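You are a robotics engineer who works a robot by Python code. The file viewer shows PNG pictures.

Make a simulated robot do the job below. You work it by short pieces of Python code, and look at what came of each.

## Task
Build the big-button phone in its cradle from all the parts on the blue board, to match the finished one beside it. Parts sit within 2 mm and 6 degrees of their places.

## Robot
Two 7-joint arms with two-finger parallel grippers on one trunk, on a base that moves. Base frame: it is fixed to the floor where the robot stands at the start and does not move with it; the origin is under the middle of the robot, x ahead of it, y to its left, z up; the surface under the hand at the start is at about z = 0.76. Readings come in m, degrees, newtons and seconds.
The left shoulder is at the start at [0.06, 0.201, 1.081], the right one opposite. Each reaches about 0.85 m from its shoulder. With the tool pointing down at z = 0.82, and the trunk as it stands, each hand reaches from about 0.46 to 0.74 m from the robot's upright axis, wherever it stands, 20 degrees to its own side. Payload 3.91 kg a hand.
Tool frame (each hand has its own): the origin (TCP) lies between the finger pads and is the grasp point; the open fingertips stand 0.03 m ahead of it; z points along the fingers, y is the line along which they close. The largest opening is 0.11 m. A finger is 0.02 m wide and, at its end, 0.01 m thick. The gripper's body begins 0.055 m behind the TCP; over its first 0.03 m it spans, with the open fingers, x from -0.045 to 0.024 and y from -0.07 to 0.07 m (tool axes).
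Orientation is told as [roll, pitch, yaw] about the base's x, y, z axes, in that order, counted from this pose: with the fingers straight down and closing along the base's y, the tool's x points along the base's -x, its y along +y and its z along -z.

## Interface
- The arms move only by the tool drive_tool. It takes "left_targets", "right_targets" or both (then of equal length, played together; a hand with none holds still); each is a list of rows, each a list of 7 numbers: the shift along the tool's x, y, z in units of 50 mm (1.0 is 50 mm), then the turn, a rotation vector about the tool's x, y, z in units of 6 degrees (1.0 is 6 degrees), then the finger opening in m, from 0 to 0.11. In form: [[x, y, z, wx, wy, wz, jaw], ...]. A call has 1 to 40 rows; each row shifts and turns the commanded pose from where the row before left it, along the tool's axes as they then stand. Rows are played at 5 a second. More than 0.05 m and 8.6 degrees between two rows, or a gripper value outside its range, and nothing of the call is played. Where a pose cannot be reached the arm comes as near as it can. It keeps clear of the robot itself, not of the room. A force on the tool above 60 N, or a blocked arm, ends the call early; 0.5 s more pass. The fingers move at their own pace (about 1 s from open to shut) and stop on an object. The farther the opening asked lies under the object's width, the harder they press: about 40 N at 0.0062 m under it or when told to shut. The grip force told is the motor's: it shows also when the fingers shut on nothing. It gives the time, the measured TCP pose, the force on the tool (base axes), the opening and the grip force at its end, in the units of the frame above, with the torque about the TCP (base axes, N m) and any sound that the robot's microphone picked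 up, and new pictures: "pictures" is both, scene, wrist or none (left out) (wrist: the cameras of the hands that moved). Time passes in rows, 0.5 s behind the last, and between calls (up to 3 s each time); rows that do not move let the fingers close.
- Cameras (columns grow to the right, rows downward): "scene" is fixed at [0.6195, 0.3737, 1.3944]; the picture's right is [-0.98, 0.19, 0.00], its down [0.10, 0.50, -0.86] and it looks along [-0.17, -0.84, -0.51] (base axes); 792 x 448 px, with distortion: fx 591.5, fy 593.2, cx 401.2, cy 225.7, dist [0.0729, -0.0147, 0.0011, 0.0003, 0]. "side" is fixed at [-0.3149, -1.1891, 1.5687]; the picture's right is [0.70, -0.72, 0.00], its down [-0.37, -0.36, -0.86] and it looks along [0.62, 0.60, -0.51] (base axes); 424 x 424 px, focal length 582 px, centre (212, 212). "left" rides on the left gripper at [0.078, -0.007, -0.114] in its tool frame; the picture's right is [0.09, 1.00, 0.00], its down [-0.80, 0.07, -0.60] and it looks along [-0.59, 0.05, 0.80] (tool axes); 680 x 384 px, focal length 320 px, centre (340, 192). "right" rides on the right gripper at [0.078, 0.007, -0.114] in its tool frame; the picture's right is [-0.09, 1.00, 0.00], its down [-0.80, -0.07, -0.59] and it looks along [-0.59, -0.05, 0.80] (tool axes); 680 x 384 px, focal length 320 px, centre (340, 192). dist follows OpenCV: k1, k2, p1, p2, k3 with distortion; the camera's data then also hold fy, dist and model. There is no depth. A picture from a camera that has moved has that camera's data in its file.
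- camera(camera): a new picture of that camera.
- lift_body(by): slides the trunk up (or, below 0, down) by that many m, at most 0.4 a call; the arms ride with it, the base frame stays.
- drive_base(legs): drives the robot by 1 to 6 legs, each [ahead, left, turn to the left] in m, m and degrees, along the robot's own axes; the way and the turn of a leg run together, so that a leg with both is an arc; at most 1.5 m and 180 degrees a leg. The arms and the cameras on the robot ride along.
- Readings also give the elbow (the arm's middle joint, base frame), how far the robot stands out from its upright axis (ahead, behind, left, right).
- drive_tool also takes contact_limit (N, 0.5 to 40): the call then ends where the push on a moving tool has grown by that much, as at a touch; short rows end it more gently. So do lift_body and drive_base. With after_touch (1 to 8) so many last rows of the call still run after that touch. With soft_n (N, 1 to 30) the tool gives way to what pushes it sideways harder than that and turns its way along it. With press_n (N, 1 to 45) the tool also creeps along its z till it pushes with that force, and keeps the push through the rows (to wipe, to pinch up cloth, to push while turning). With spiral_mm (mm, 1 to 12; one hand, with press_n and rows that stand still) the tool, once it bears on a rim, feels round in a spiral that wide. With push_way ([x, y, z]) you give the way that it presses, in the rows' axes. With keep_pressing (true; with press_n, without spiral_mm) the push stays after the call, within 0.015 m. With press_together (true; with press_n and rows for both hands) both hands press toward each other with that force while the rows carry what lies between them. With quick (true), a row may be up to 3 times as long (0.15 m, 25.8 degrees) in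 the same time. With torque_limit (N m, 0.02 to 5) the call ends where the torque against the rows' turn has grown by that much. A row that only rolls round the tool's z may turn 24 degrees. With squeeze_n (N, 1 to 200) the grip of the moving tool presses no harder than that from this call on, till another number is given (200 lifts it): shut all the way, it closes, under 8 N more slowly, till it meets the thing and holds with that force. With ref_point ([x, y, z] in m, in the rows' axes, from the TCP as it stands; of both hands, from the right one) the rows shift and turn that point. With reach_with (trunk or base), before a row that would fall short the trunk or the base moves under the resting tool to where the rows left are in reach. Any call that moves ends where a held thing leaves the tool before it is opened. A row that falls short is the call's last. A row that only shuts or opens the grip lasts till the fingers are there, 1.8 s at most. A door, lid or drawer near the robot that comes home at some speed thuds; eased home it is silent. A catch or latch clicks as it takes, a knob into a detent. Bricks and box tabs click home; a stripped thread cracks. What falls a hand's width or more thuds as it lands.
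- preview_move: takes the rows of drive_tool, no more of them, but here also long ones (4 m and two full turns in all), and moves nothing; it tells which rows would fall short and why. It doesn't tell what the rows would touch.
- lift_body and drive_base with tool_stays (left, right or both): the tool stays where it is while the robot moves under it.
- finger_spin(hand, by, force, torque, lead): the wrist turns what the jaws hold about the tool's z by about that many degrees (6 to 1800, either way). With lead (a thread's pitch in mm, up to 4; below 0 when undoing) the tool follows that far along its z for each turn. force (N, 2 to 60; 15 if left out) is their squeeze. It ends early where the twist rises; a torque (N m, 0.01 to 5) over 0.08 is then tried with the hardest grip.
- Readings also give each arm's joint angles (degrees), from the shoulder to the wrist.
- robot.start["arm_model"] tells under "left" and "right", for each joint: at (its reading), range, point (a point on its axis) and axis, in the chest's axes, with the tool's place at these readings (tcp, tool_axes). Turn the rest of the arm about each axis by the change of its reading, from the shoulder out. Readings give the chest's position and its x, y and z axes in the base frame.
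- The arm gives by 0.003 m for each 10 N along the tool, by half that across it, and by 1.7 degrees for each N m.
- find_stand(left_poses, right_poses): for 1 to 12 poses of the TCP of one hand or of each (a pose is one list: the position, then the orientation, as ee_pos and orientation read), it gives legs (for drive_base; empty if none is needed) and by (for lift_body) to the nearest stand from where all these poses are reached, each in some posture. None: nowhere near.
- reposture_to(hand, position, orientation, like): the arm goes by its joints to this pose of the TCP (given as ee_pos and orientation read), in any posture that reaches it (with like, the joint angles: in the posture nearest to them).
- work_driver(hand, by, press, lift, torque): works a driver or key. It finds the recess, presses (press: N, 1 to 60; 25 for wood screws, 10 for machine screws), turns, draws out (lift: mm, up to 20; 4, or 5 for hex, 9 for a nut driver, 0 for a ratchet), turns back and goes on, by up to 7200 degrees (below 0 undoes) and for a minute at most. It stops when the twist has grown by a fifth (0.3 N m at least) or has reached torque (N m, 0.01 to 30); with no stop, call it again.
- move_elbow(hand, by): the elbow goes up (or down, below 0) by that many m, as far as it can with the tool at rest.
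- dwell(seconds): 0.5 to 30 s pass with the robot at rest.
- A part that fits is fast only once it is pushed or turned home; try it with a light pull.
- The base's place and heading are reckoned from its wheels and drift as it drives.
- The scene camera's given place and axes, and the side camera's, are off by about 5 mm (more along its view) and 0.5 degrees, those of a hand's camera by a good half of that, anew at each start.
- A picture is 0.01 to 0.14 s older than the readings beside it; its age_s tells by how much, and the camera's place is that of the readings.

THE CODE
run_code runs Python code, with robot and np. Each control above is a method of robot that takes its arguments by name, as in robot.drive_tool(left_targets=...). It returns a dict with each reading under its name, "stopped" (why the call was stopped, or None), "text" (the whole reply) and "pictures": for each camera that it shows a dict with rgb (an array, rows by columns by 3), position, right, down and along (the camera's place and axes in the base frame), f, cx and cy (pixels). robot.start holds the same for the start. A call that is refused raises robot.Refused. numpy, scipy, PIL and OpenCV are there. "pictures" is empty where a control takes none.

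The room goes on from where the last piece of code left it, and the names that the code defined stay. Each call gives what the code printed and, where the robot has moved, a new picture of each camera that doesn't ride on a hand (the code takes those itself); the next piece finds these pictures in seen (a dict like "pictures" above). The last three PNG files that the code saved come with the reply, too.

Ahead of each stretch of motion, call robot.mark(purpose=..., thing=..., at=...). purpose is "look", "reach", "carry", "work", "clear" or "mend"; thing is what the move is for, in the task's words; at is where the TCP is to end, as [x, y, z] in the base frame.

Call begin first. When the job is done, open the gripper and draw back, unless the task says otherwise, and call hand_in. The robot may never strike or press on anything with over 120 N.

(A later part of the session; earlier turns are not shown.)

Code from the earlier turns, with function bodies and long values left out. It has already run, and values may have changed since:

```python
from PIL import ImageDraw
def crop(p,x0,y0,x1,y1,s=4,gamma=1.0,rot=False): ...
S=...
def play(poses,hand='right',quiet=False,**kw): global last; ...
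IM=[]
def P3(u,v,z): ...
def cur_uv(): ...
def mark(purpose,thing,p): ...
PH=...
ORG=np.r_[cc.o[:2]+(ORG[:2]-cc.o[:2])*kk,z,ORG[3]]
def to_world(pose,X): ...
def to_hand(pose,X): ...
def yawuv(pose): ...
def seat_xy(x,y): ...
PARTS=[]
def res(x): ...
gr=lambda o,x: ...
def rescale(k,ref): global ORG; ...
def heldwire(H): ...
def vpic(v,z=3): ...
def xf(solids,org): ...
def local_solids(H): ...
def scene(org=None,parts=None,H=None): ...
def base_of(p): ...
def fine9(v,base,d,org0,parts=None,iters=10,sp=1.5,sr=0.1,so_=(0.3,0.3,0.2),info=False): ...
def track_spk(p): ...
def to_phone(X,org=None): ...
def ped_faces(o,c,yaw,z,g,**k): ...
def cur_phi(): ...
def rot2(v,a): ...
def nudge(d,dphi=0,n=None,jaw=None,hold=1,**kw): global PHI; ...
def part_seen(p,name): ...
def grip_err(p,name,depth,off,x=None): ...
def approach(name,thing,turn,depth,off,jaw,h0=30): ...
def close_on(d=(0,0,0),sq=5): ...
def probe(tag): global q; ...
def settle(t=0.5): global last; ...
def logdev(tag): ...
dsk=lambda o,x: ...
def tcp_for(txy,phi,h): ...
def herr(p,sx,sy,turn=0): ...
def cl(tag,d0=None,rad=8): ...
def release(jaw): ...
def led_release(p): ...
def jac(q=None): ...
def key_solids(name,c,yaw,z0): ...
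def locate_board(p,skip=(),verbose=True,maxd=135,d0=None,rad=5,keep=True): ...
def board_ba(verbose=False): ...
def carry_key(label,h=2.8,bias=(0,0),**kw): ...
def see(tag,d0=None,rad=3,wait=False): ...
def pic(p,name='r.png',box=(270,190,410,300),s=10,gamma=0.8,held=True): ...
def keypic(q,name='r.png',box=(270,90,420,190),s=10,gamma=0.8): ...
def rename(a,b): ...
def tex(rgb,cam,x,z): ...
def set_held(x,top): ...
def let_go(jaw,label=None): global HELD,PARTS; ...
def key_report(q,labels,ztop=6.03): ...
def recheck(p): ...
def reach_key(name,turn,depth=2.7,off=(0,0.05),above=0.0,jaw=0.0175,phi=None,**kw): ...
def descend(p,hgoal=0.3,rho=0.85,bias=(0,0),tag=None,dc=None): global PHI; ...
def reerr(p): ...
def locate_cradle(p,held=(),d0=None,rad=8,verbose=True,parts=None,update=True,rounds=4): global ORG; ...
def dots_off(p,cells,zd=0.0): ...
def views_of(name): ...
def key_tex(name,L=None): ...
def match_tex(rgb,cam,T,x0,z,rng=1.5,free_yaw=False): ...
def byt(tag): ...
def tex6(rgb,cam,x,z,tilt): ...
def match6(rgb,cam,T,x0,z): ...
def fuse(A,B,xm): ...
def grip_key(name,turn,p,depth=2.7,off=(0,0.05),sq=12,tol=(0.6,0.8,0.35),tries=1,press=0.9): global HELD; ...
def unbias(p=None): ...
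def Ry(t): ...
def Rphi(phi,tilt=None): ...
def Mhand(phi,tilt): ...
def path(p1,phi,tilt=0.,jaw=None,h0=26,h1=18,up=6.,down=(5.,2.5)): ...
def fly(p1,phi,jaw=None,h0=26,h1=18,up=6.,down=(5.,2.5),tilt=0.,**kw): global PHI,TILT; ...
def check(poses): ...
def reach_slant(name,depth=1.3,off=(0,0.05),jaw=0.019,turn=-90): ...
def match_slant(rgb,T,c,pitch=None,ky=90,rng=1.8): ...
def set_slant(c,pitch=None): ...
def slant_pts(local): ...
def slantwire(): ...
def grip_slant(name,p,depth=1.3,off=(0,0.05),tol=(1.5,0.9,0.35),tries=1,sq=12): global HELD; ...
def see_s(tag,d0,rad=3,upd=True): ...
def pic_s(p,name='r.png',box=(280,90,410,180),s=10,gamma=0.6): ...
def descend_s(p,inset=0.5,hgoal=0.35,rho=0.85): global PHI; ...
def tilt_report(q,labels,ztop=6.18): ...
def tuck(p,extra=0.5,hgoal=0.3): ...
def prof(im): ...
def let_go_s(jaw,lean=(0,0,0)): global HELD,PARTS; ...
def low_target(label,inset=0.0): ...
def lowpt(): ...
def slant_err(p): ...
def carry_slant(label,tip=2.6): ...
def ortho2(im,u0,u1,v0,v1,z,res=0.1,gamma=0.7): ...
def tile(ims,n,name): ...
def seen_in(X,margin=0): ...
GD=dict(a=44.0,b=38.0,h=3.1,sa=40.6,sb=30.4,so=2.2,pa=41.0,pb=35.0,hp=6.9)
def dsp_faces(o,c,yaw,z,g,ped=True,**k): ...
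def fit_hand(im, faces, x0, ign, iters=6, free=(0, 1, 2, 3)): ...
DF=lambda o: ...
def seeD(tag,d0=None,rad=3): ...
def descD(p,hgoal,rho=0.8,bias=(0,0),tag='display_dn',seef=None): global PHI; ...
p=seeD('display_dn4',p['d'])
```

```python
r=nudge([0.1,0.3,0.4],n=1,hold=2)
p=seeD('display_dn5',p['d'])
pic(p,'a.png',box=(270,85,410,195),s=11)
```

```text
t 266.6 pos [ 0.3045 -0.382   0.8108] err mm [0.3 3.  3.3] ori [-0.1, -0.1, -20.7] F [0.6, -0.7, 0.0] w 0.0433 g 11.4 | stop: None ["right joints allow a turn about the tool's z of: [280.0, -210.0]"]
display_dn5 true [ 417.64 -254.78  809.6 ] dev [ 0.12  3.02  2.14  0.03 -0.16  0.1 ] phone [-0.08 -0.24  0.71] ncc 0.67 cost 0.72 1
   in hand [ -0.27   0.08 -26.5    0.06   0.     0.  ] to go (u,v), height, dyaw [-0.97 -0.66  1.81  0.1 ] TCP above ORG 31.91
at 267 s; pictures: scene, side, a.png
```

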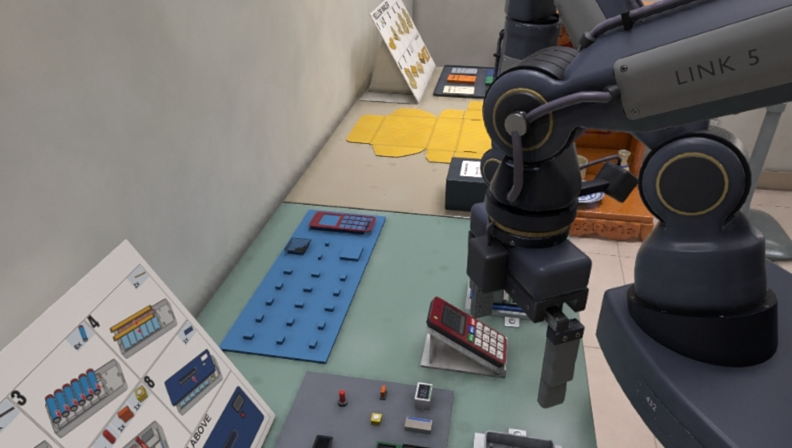

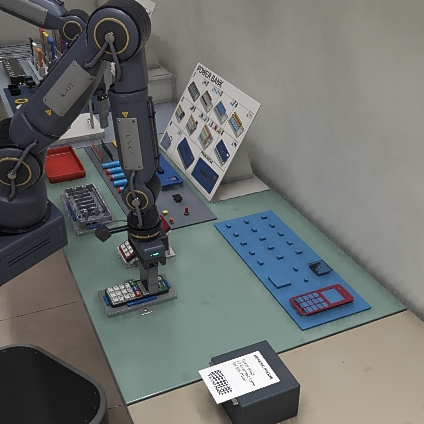

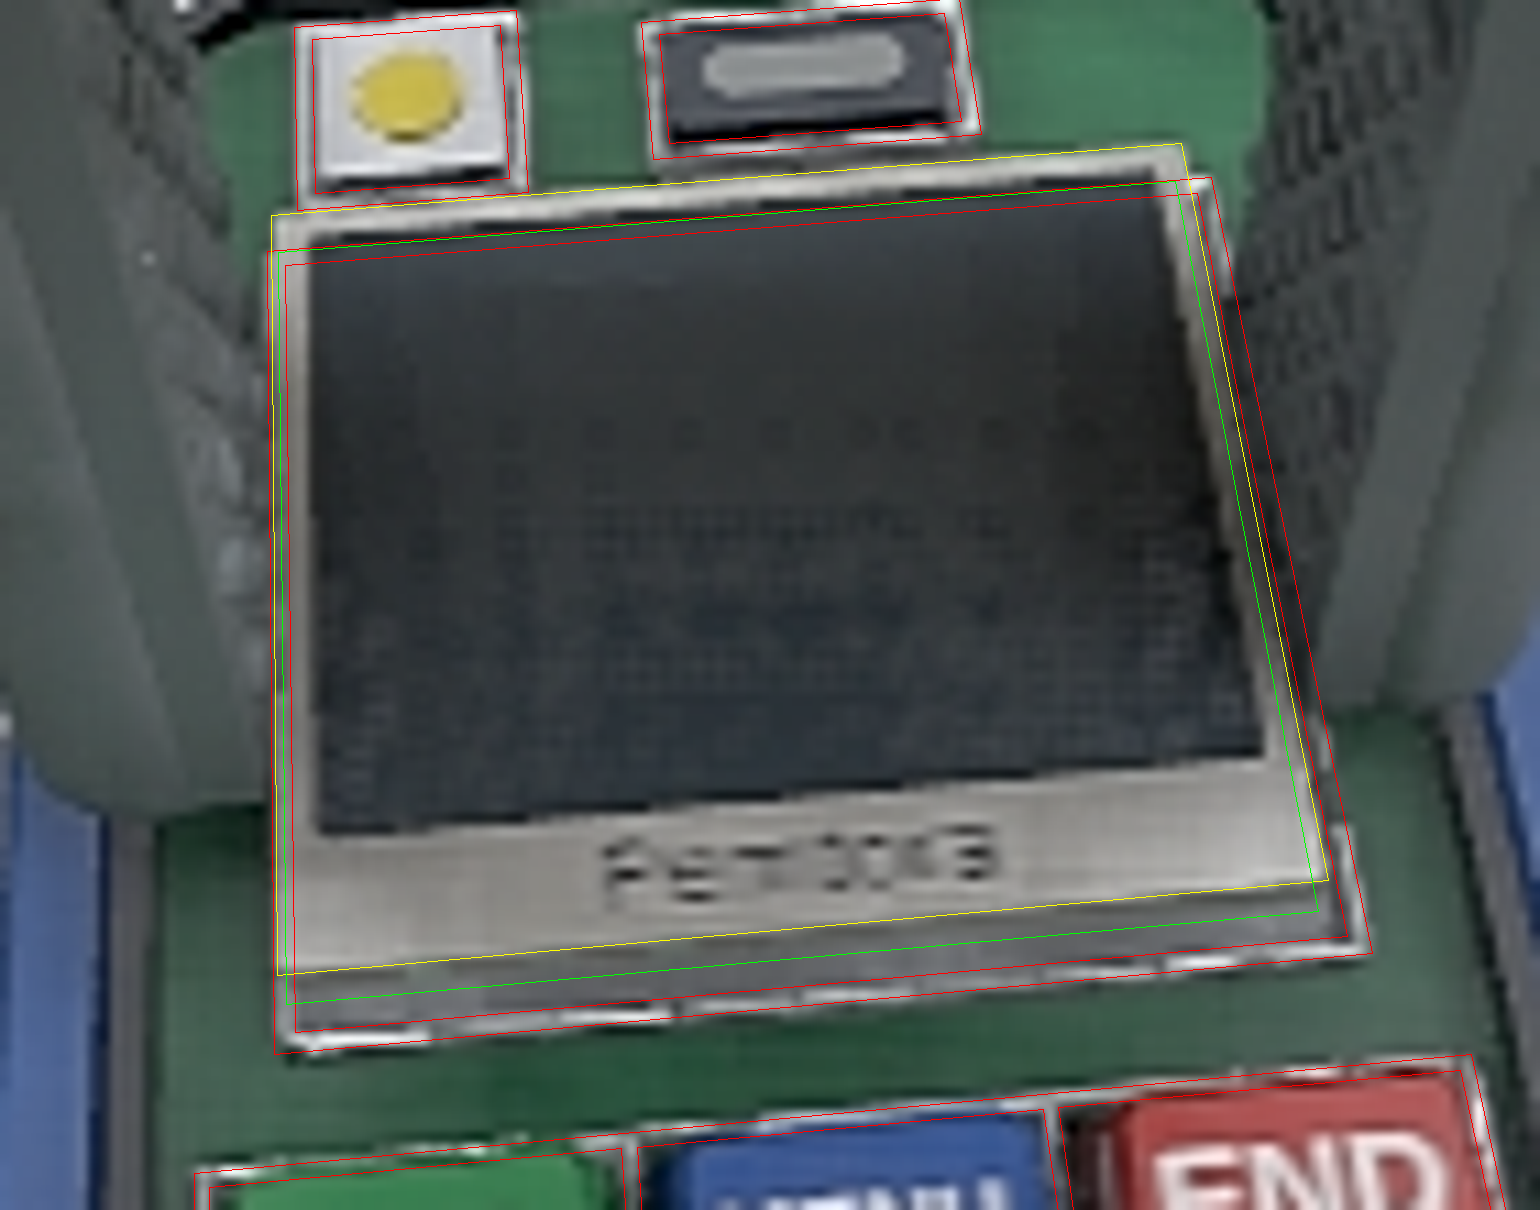

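```python
s=S['right']; c=cur_uv()
r=play([(P3(*(c+[-0.65,-0.6,0.0])),s['R'],s['jaw']),(P3(*(c+[-0.65,-0.6,-0.55])),s['R'],s['jaw'])])
p=seeD('display_dn6',p['d'])
pic(p,'a.png',box=(270,85,410,195),s=11)
```

```text
t 267.2 pos [ 0.3034 -0.3819  0.8105] err mm [0.  3.5 3.6] ori [0.0, -0.1, -20.7] F [-0.9, 0.3, 0.7] w 0.0433 g 11.7 | stop: None ["right joints allow a turn about the tool's z of: [280.0, -210.0]"]
display_dn6 true [ 416.24 -254.82  809.43] dev [-0.63  3.57  2.53  0.07 -0.21  0.05] phone [-0.15 -0.35  0.7 ] ncc 0.68 cost 0.69 1
   in hand [ -0.2    0.11 -26.61   0.08   0.     0.  ] to go (u,v), height, dyaw [ 0.35 -0.73  1.65  0.1 ] TCP above ORG 31.75
at 267 s; pictures: scene, side, a.png
```

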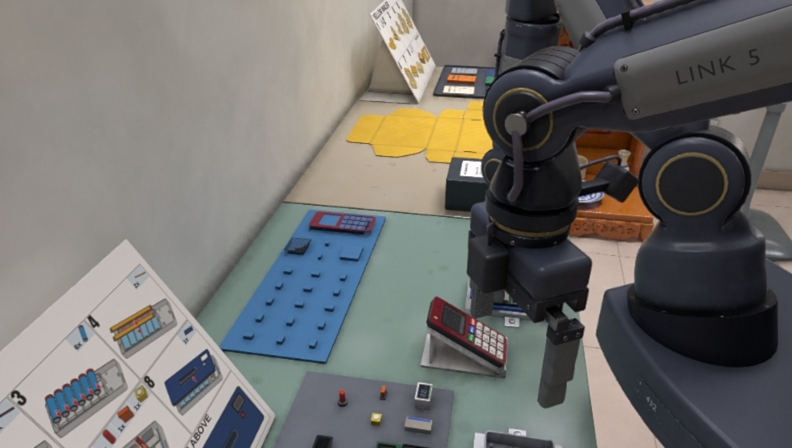

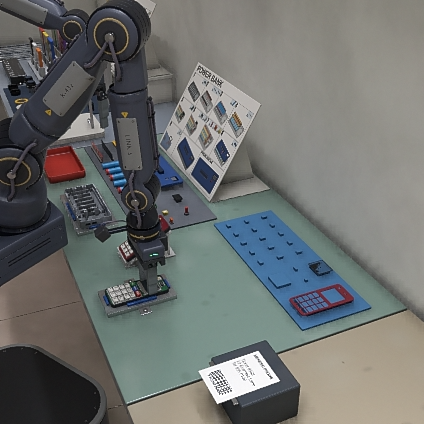

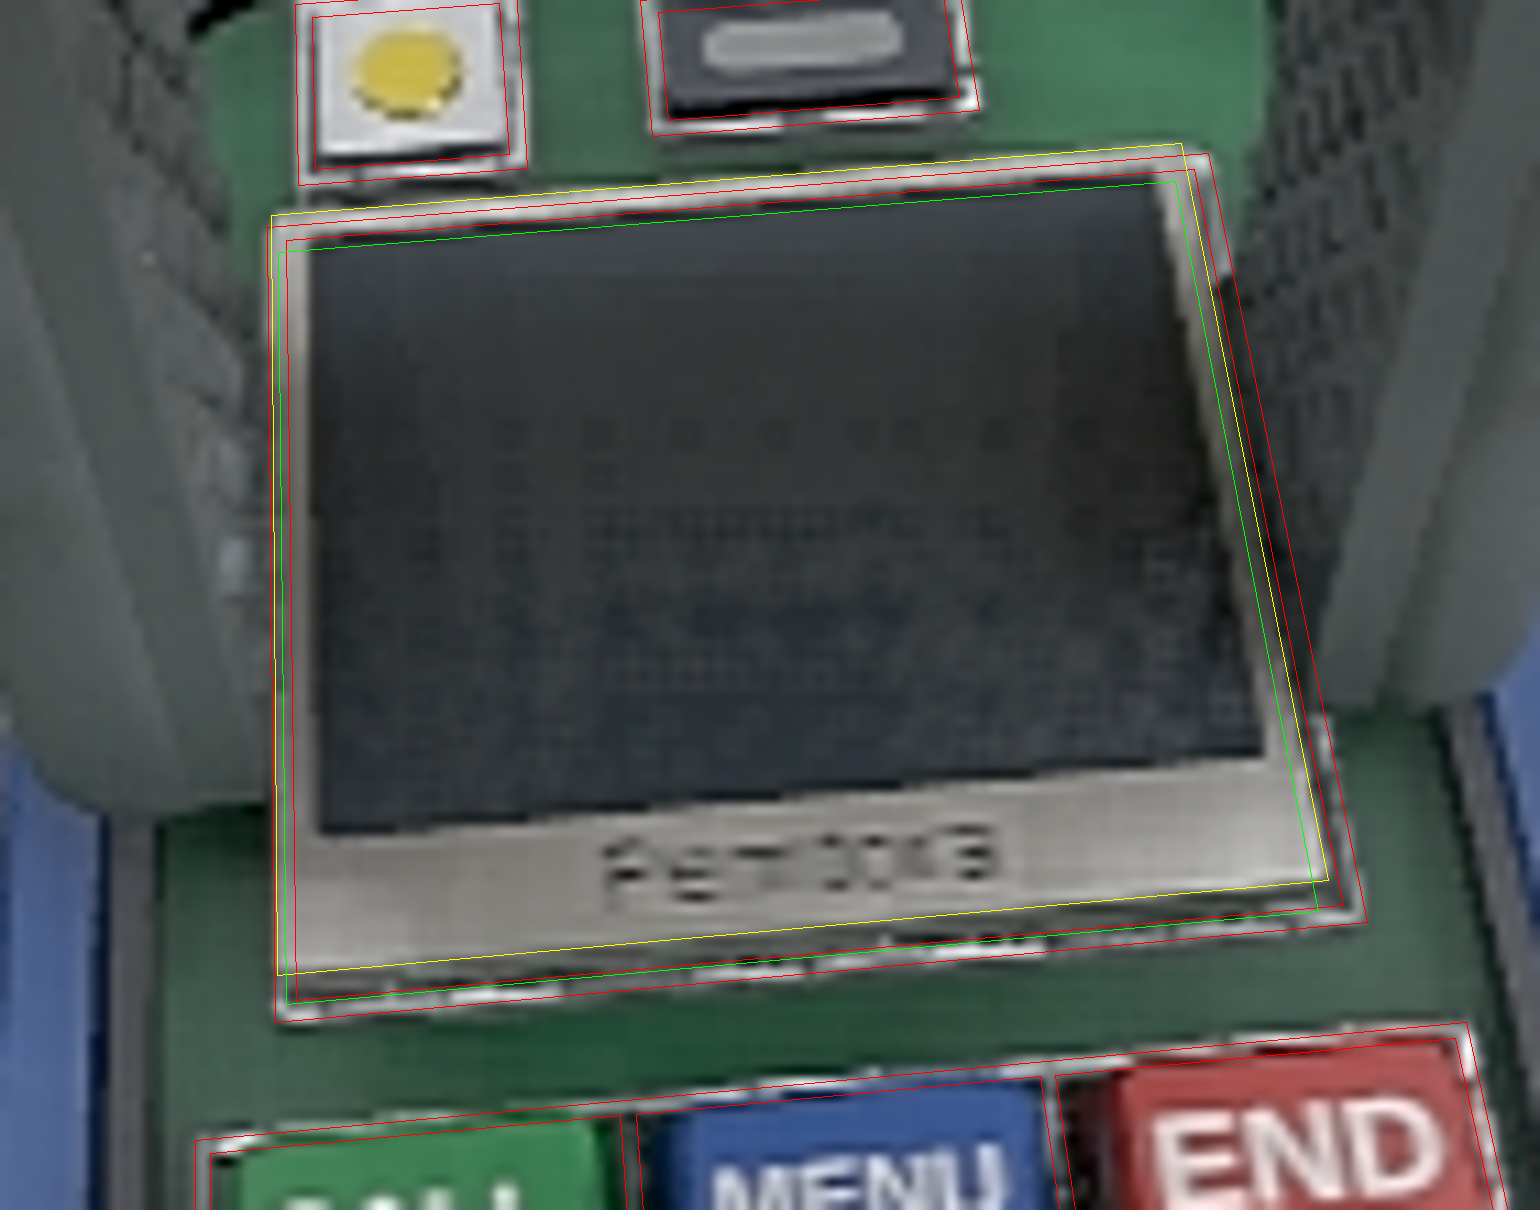

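```python
s=S['right']; c=cur_uv()
r=play([(P3(*(c+[0.35,-0.35,0.5])),s['R'],s['jaw']),(P3(*(c+[0.35,-0.35,0.0])),s['R'],s['jaw'])])
p=seeD('display_dn7',p['d']); print(np.round(r['right_torque'],3) if 'right_torque' in r else r.keys())
pic(p,'a.png',box=(270,85,410,195),s=11)
```

```text
t 267.9 pos [ 0.3035 -0.3821  0.8097] err mm [-0.1  3.7  2.8] ori [-0.1, -0.2, -20.7] F [-1.7, -0.7, 2.2] w 0.0433 g 11.8 | stop: None ["right joints allow a turn about the tool's z of: [280.0, -210.0]"]
display_dn7 true [ 417.48 -255.1   809.5 ] dev [ 0.26  3.65  2.59  0.08 -0.2   0.04] phone [-0.14 -0.29  0.73] ncc 0.68 cost 0.70 1
   in hand [ -0.15   0.1  -26.76   0.04   0.     0.  ] to go (u,v), height, dyaw [-0.89 -0.39  1.71  0.15] TCP above ORG 31.81
[0.02 0.01 0.02]
at 268 s; pictures: scene, side, a.png
```

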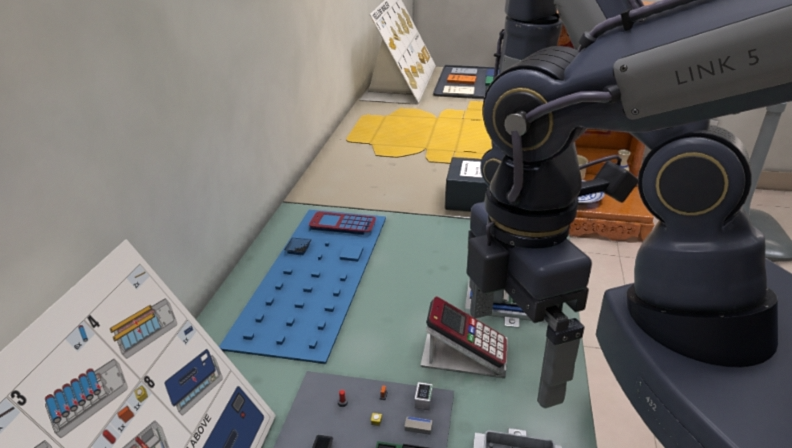

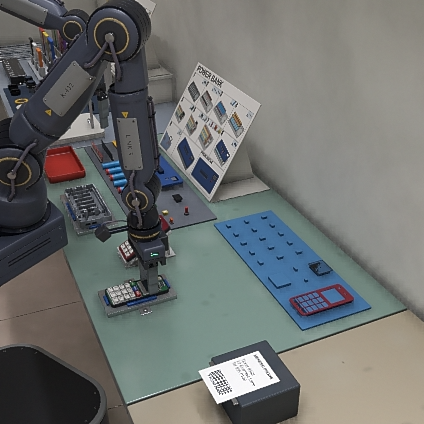

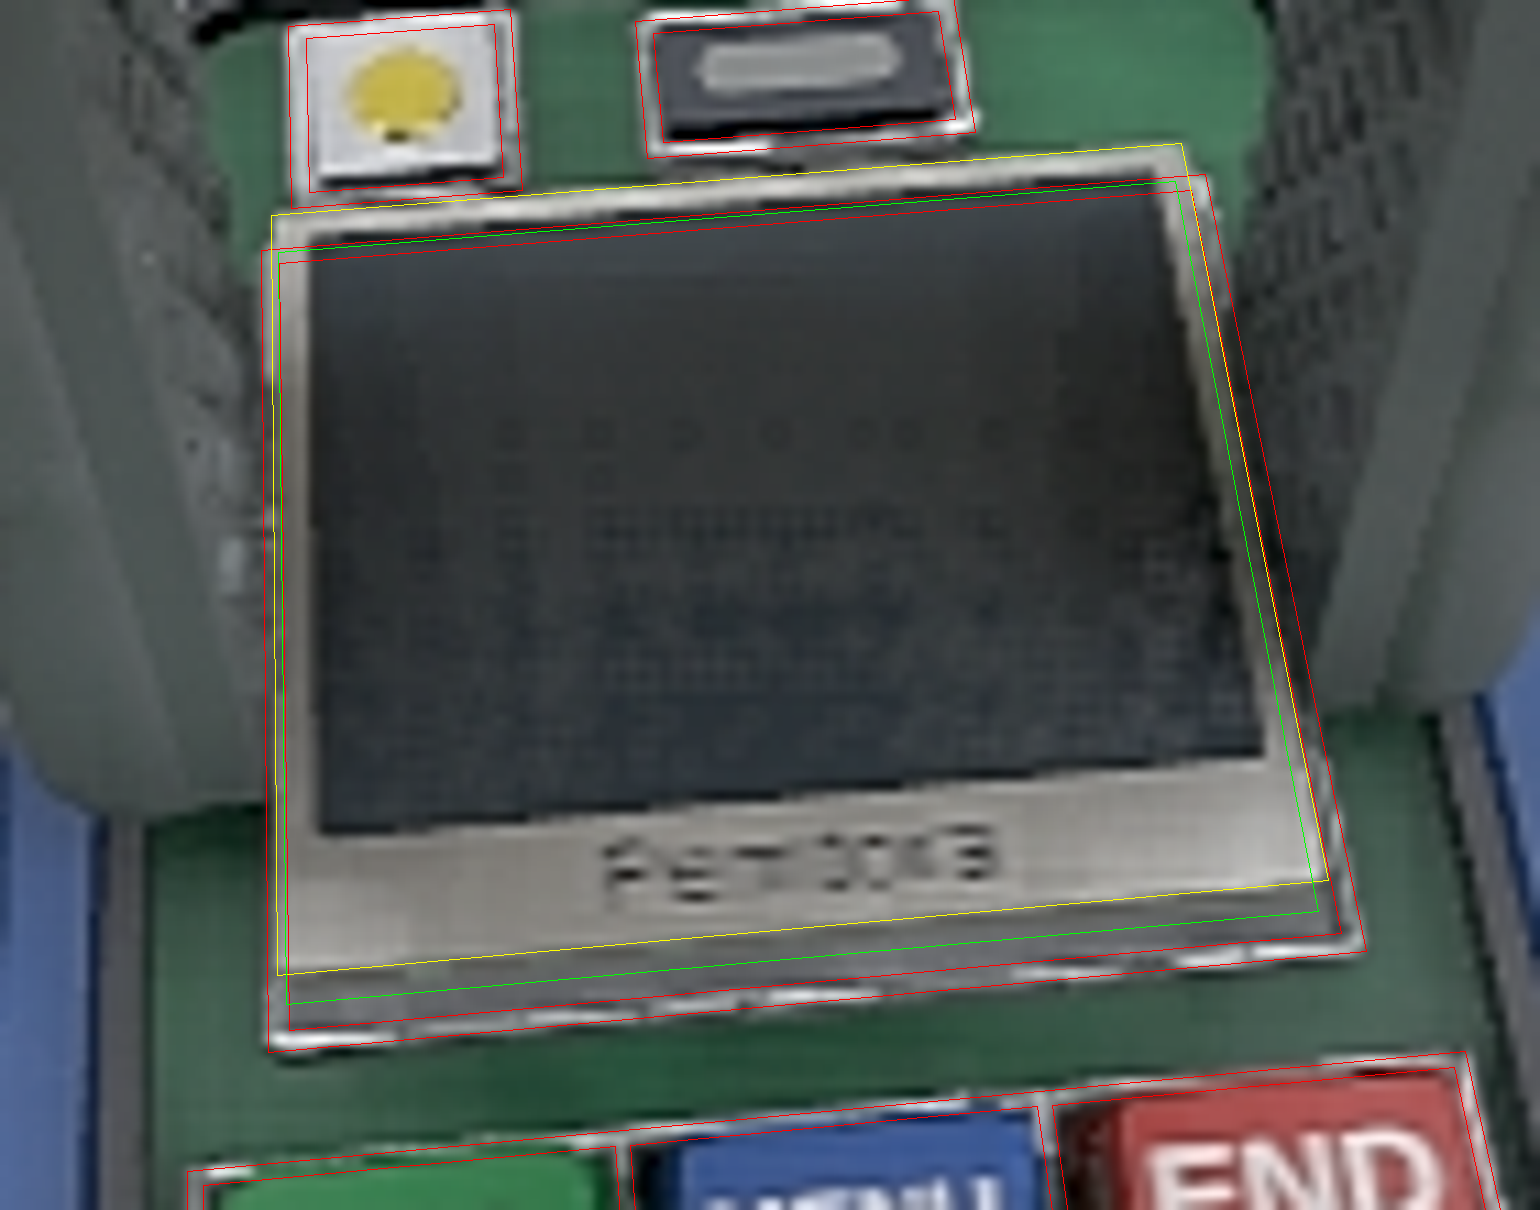

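```python
s=S['right']; c=cur_uv(); D=np.array([-1.0,-0.45,-0.3])
r=play([(P3(*(c+D*k)),s['R'],s['jaw']) for k in (0.35,0.7,1.0,1.0)])
p=seeD('display_dn8',p['d']); print(np.round(r['right_torque'],3))
pic(p,'a.png',box=(270,85,410,195),s=11)
```

```text
t 268.8 pos [ 0.3032 -0.3822  0.8096] err mm [0.7 3.7 3. ] ori [0.0, -0.2, -20.7] F [1.2, 0.4, 2.0] w 0.0433 g 11.9 | stop: None ["right joints allow a turn about the tool's z of: [280.0, -210.0]"]
display_dn8 true [ 417.31 -255.27  809.39] dev [ 1.08  3.92  2.78  0.07 -0.2   0.07] phone [-0.26 -0.44  0.75] ncc 0.68 cost 0.68 1
   in hand [ -0.1    0.11 -26.81   0.07   0.     0.  ] to go (u,v), height, dyaw [-0.87 -0.35  1.6   0.13] TCP above ORG 31.70
[ 0.   -0.03 -0.02]
at 269 s; pictures: scene, side, a.png
```

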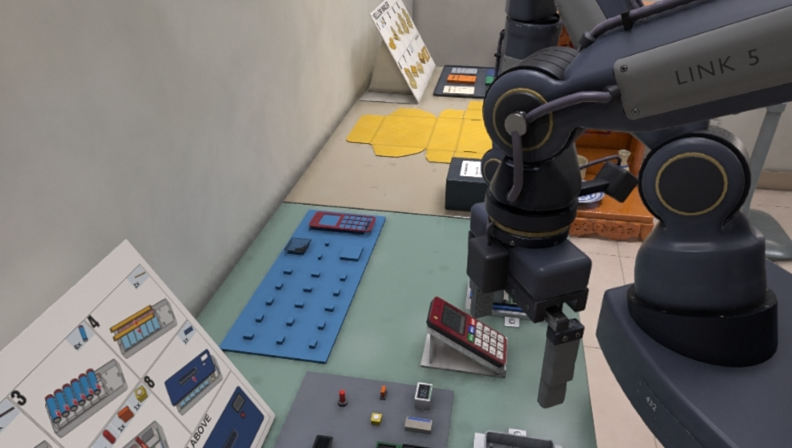

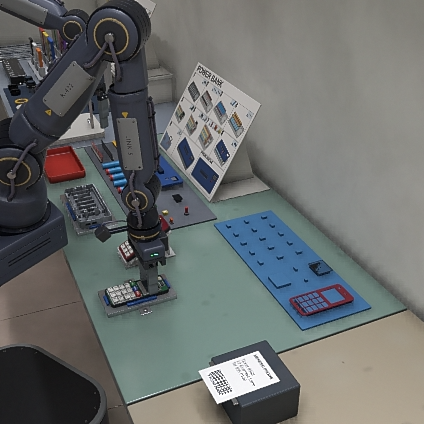

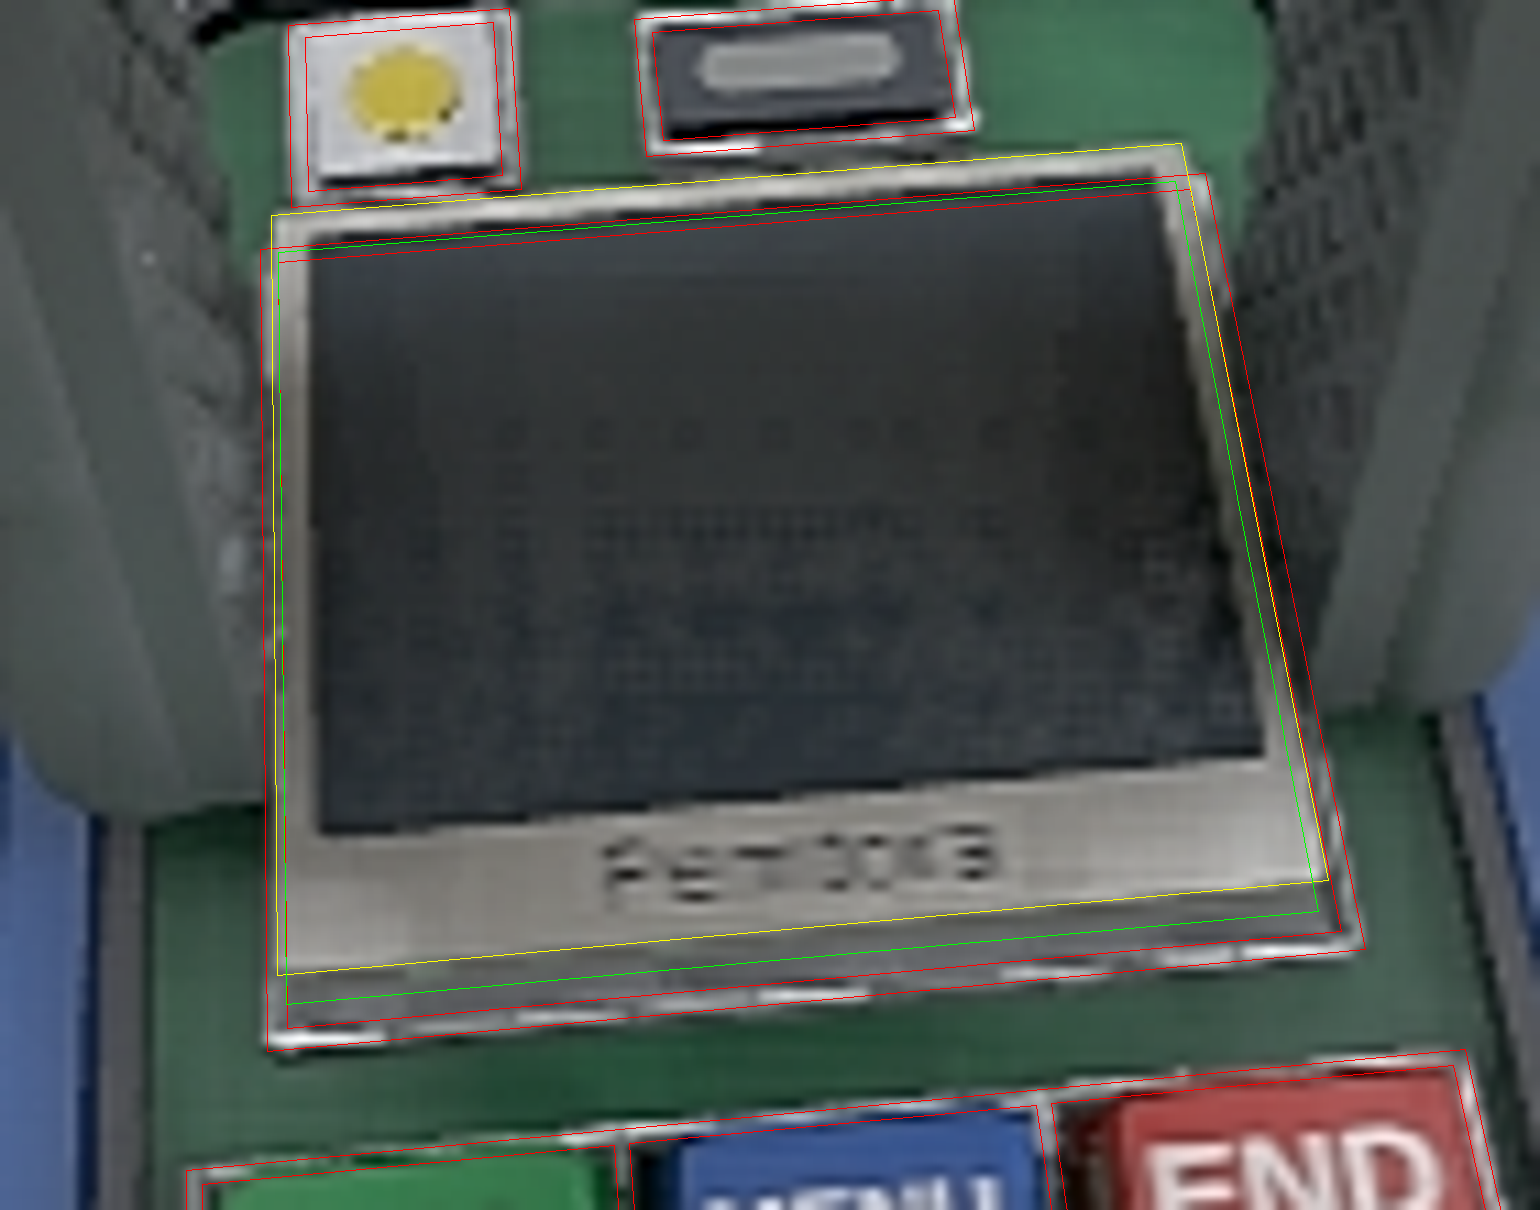

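```python
s=S['right']; c=cur_uv(); D=np.array([-0.95,-0.25,0.0])
r=play([(P3(*(c+D*k)),s['R'],s['jaw']) for k in (0.5,1.0,1.0)])
p=seeD('display_dn9',p['d']); print(np.round(r['right_torque'],3))
pic(p,'a.png',box=(270,85,410,195),s=11)
```

```text
t 269.5 pos [ 0.3028 -0.3823  0.8098] err mm [1.3 3.5 3.2] ori [0.0, -0.3, -20.7] F [1.8, -0.1, 2.7] w 0.0433 g 11.6 | stop: None ["right joints allow a turn about the tool's z of: [280.0, -210.0]"]
display_dn9 true [ 416.51 -255.74  809.44] dev [ 1.24  3.7   2.83  0.07 -0.24  0.15] phone [-0.35 -0.56  0.59] ncc 0.65 cost 0.67 1
   in hand [ -0.23   0.08 -26.52   0.05   0.     0.  ] to go (u,v), height, dyaw [-0.22 -0.18  1.65 -0.04] TCP above ORG 31.75
[ 0.   -0.07 -0.01]
at 270 s; pictures: scene, side, a.png
```

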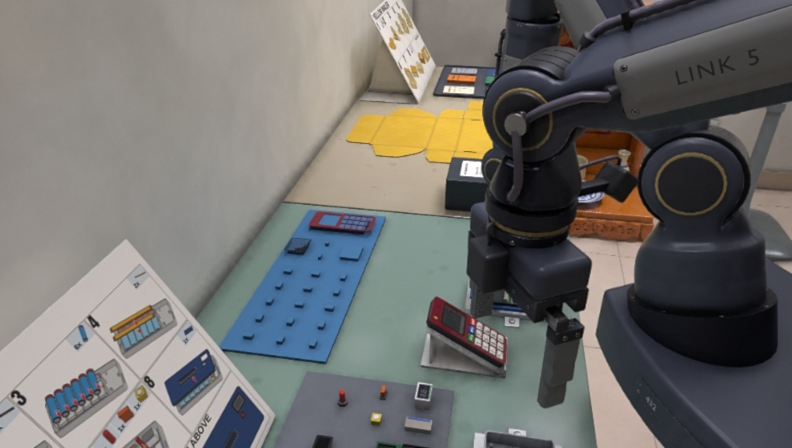

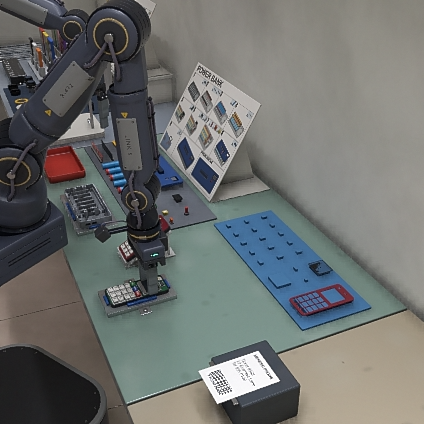

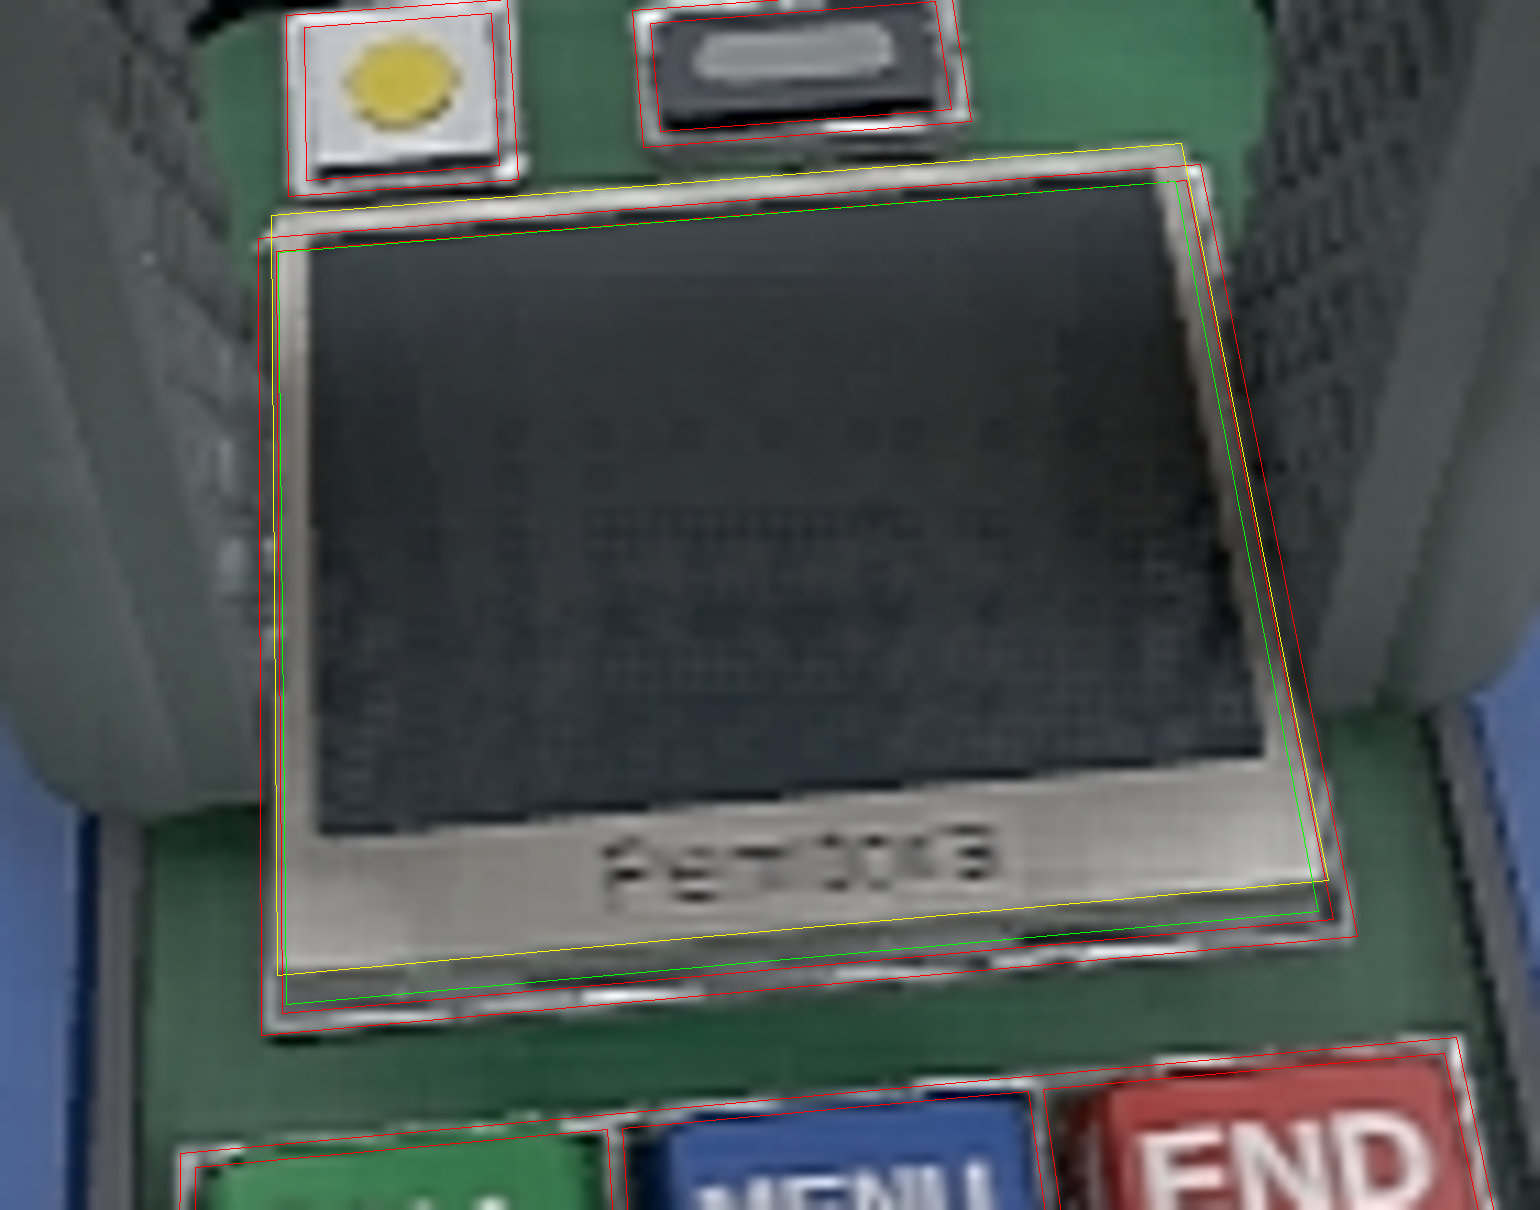

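```python
s=S['right']; c=cur_uv()
mark('clear','display',P3(*(c+[0.4,0,0])))
r=play([(P3(*(c+[0.4,0,0])),s['R'],s['jaw']),(P3(*(c+[0.4,0,0])),s['R'],0.049)])
q=see('display_rel',p['d'])
def dsp_report(q,z0=3.5,free=(0,1,2,3,4,5)):
    X=to_hand(q['pose'],np.r_[seat_xy(PH['dx'],0),ORG[2]+z0])
    x,it=fit_hand(q,DF,np.r_[X,ORG[3]-yawuv(q['pose']),0,0],('s*','ct*'),free=free,iters=8); W=to_world(q['pose'],x[:3])
    print('display off',(to_phone(W)-[PH['dx'],0]).round(2),'top %.2f'%(W[2]-ORG[2]),'yaw %.2f'%(x[3]+yawuv(q['pose'])-ORG[3]),'roll,pitch',x[4:].round(2)); return it
dsp_report(q); dsp_report(q,free=(0,1,2,3)); dsp_report(q,free=(0,1,3))
pic(q,'a.png',box=(270,85,410,195),s=11,held=False)
```

```text
t 270.2 pos [ 0.3013 -0.3825  0.8114] err mm [-0.6  3.5  4.8] ori [0.1, -0.1, -20.7] F [0.4, -0.7, 2.6] w 0.0494 g 0.0 | stop: None ["right joints allow a turn about the tool's z of: [280.0, -210.0]"]
display_rel true [ 415.45 -255.38  809.45] dev [-0.22  4.06  2.84  0.06 -0.24  0.1 ] phone [-0.34 -0.59  0.54] ncc 0.70 cost 0.66 1
display off [-0.14  0.18] top 3.42 yaw 0.13 roll,pitch [0.4  0.56]
display off [-0.04  0.17] top 3.31 yaw 0.00 roll,pitch [0. 0.]
display off [-0.13  0.22] top 3.50 yaw 0.03 roll,pitch [0. 0.]
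at 270 s; pictures: scene, side, a.png
```

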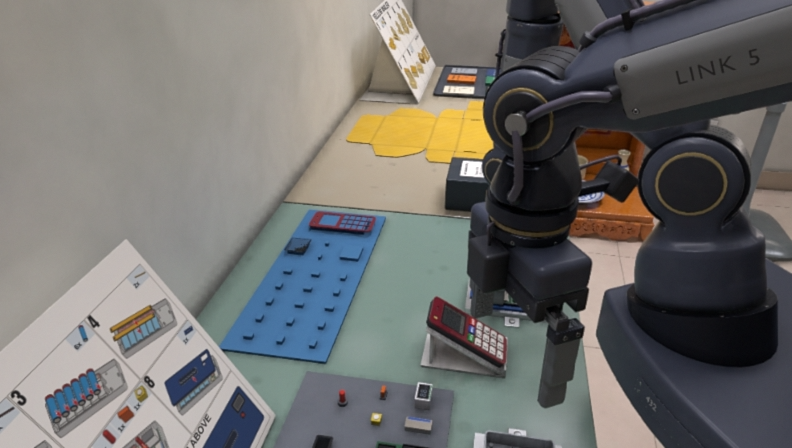

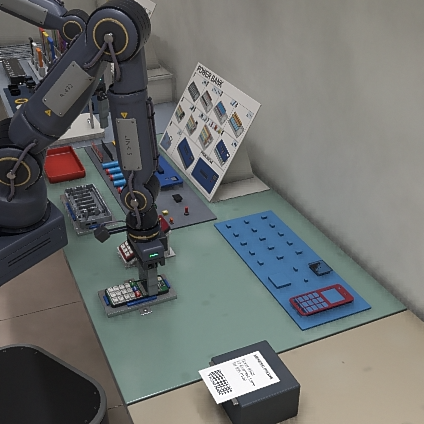

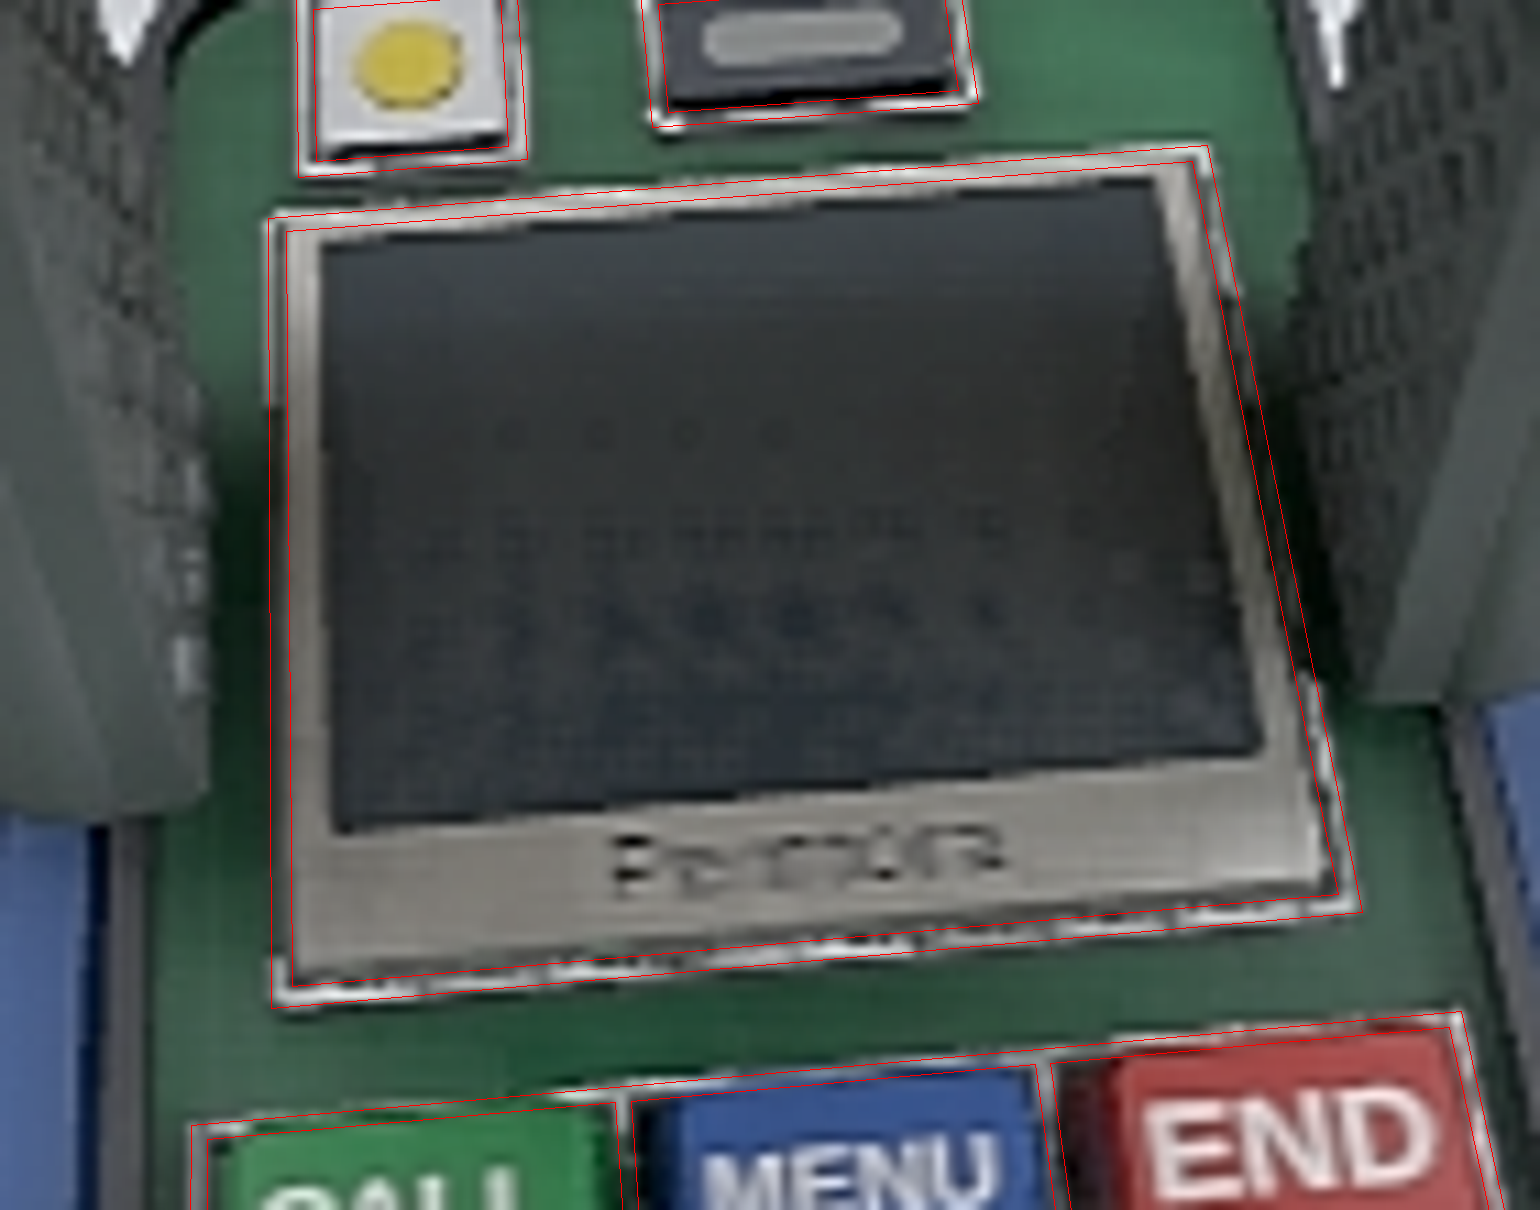

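```python
PARTS+= [solid(rect(GD['b'],GD['a'])+[PH['dx']-0.1,0.18],0.3,3.35,'dsp'),solid(rect(GD['sb'],GD['sa'])+[PH['dx']-0.1+GD['so'],0.18],3.35,3.36,'scr',sides=False)]
HELD=dict(label=None,x=np.zeros(3),bot=-30,turn=0,solids=[])
print(len(IM),[i['tag'] for i in IM])
```

```text
163 ['cradle0', 'board0', 'board1', 'board2', 'board3', 'spk_grip', 'spk_held', 'spk_pre', 'spk_hover', 'spk_hover2', 'spk_hover3', 'spk_touch', 'spk_touch2', 'spk_h6', 'spk_h7', 'spk_rel', 'led_pre', 'led_at', 'led_held', 'dw', 'dw', 'dw', 'dw', 'dw', 'dw', 'dw', 'mend0', 'mend1', 'mend2', 'mend3', 'mend4', 'mend5', 'mend6', 'led_held', 'led_c0', 'led_c1', 'led_c2', 'led_c3', 'led_c4', 'led_c5', 'led_c6', 'led_c7', 'led_c7', 'led_c7', 'led_c8', 'led_c9', 'led_rel', 'MENU_at', 'MENU_held', 'MENU_pre', 'MENU_dn', 'MENU_dn2', 'MENU_dn3', 'MENU_rel', '2_at', '2_held', '2_at2', '2_held', '2_pre', '2_dn', '2_rel', '5_at', '5_held', '5_pre', '5_dn', '5_rel', '8_at', '8_held', '8_pre', '8_dn', '8_rel', '0_at', '0_held', '0_pre', '0_dn', '0_dn2', '0_rel', '4_at', '4_held', '4_pre', '4_dn', '4_dn2', '4_dn3', '4_rel', '6_at', '6_at2', '6_held', '6_pre', '6_dn', '6_rel', 'END_at', 'END_at2', 'END_held', 'END_pre', 'END_dn', 'END_dn2', 'END_rel', '#_at', '#_at2', '#_held', '#_pre', '#_dn', '#_rel', '*_at', '*_at2', '*_held', '*_pre', '*_dn', '*_rel', 'CALL_at', 'CALL_held', 'CALL_pre', 'CALL_dn', 'CALL_rel', '7_at', '7_at2', '7_held', '7_up', '7_pre', '7_dn', '7_dn2', '7_dn3', '7_dn4', '7_dn5', '7_rel', '1_at', '1_at2', '1_held', '1_up', '1_pre', '1_dn', '1_dn2', '1_rel', '3_at', '3_held', '3_up', '3_pre', '3_dn', '3_dn2', '3_dn3', '3_rel', '9_at', '9_at2', '9_held', '9_up', '9_pre', '9_dn', '9_dn2', '9_dn3', '9_rel', 'display_at', 'display_held', 'display_hov', 'display_dn', 'display_dn2', 'display_dn3',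 'display_dn4', 'display_dn5', 'display_dn6', 'display_dn7', 'display_dn8', 'display_dn9', 'display_rel']
at 270 s; pictures: none, as the robot has not moved
```

```python
ims=[]
for t in ['cradle0','spk_pre','display_hov','display_rel','MENU_pre','7_pre']:
    im=byt(t); a=crop(im,0,0,680,300,1,0.8,True); ImageDraw.Draw(a).text((5,5),t,fill=(255,255,0)); ims.append(a)
tile(ims,2,'a.png')
sc=[robot.camera(camera='scene')['pictures']['scene']['rgb'].astype(float) for i in range(6)]
SC={'rgb':np.mean(sc,0).astype(np.uint8)}
crop(SC,415,285,525,385,12,0.7).save('b.png')
crop(SC,275,200,395,270,14,0.7).save('c.png')
```

```text
at 270 s; pictures: a.png, b.png, c.png
```

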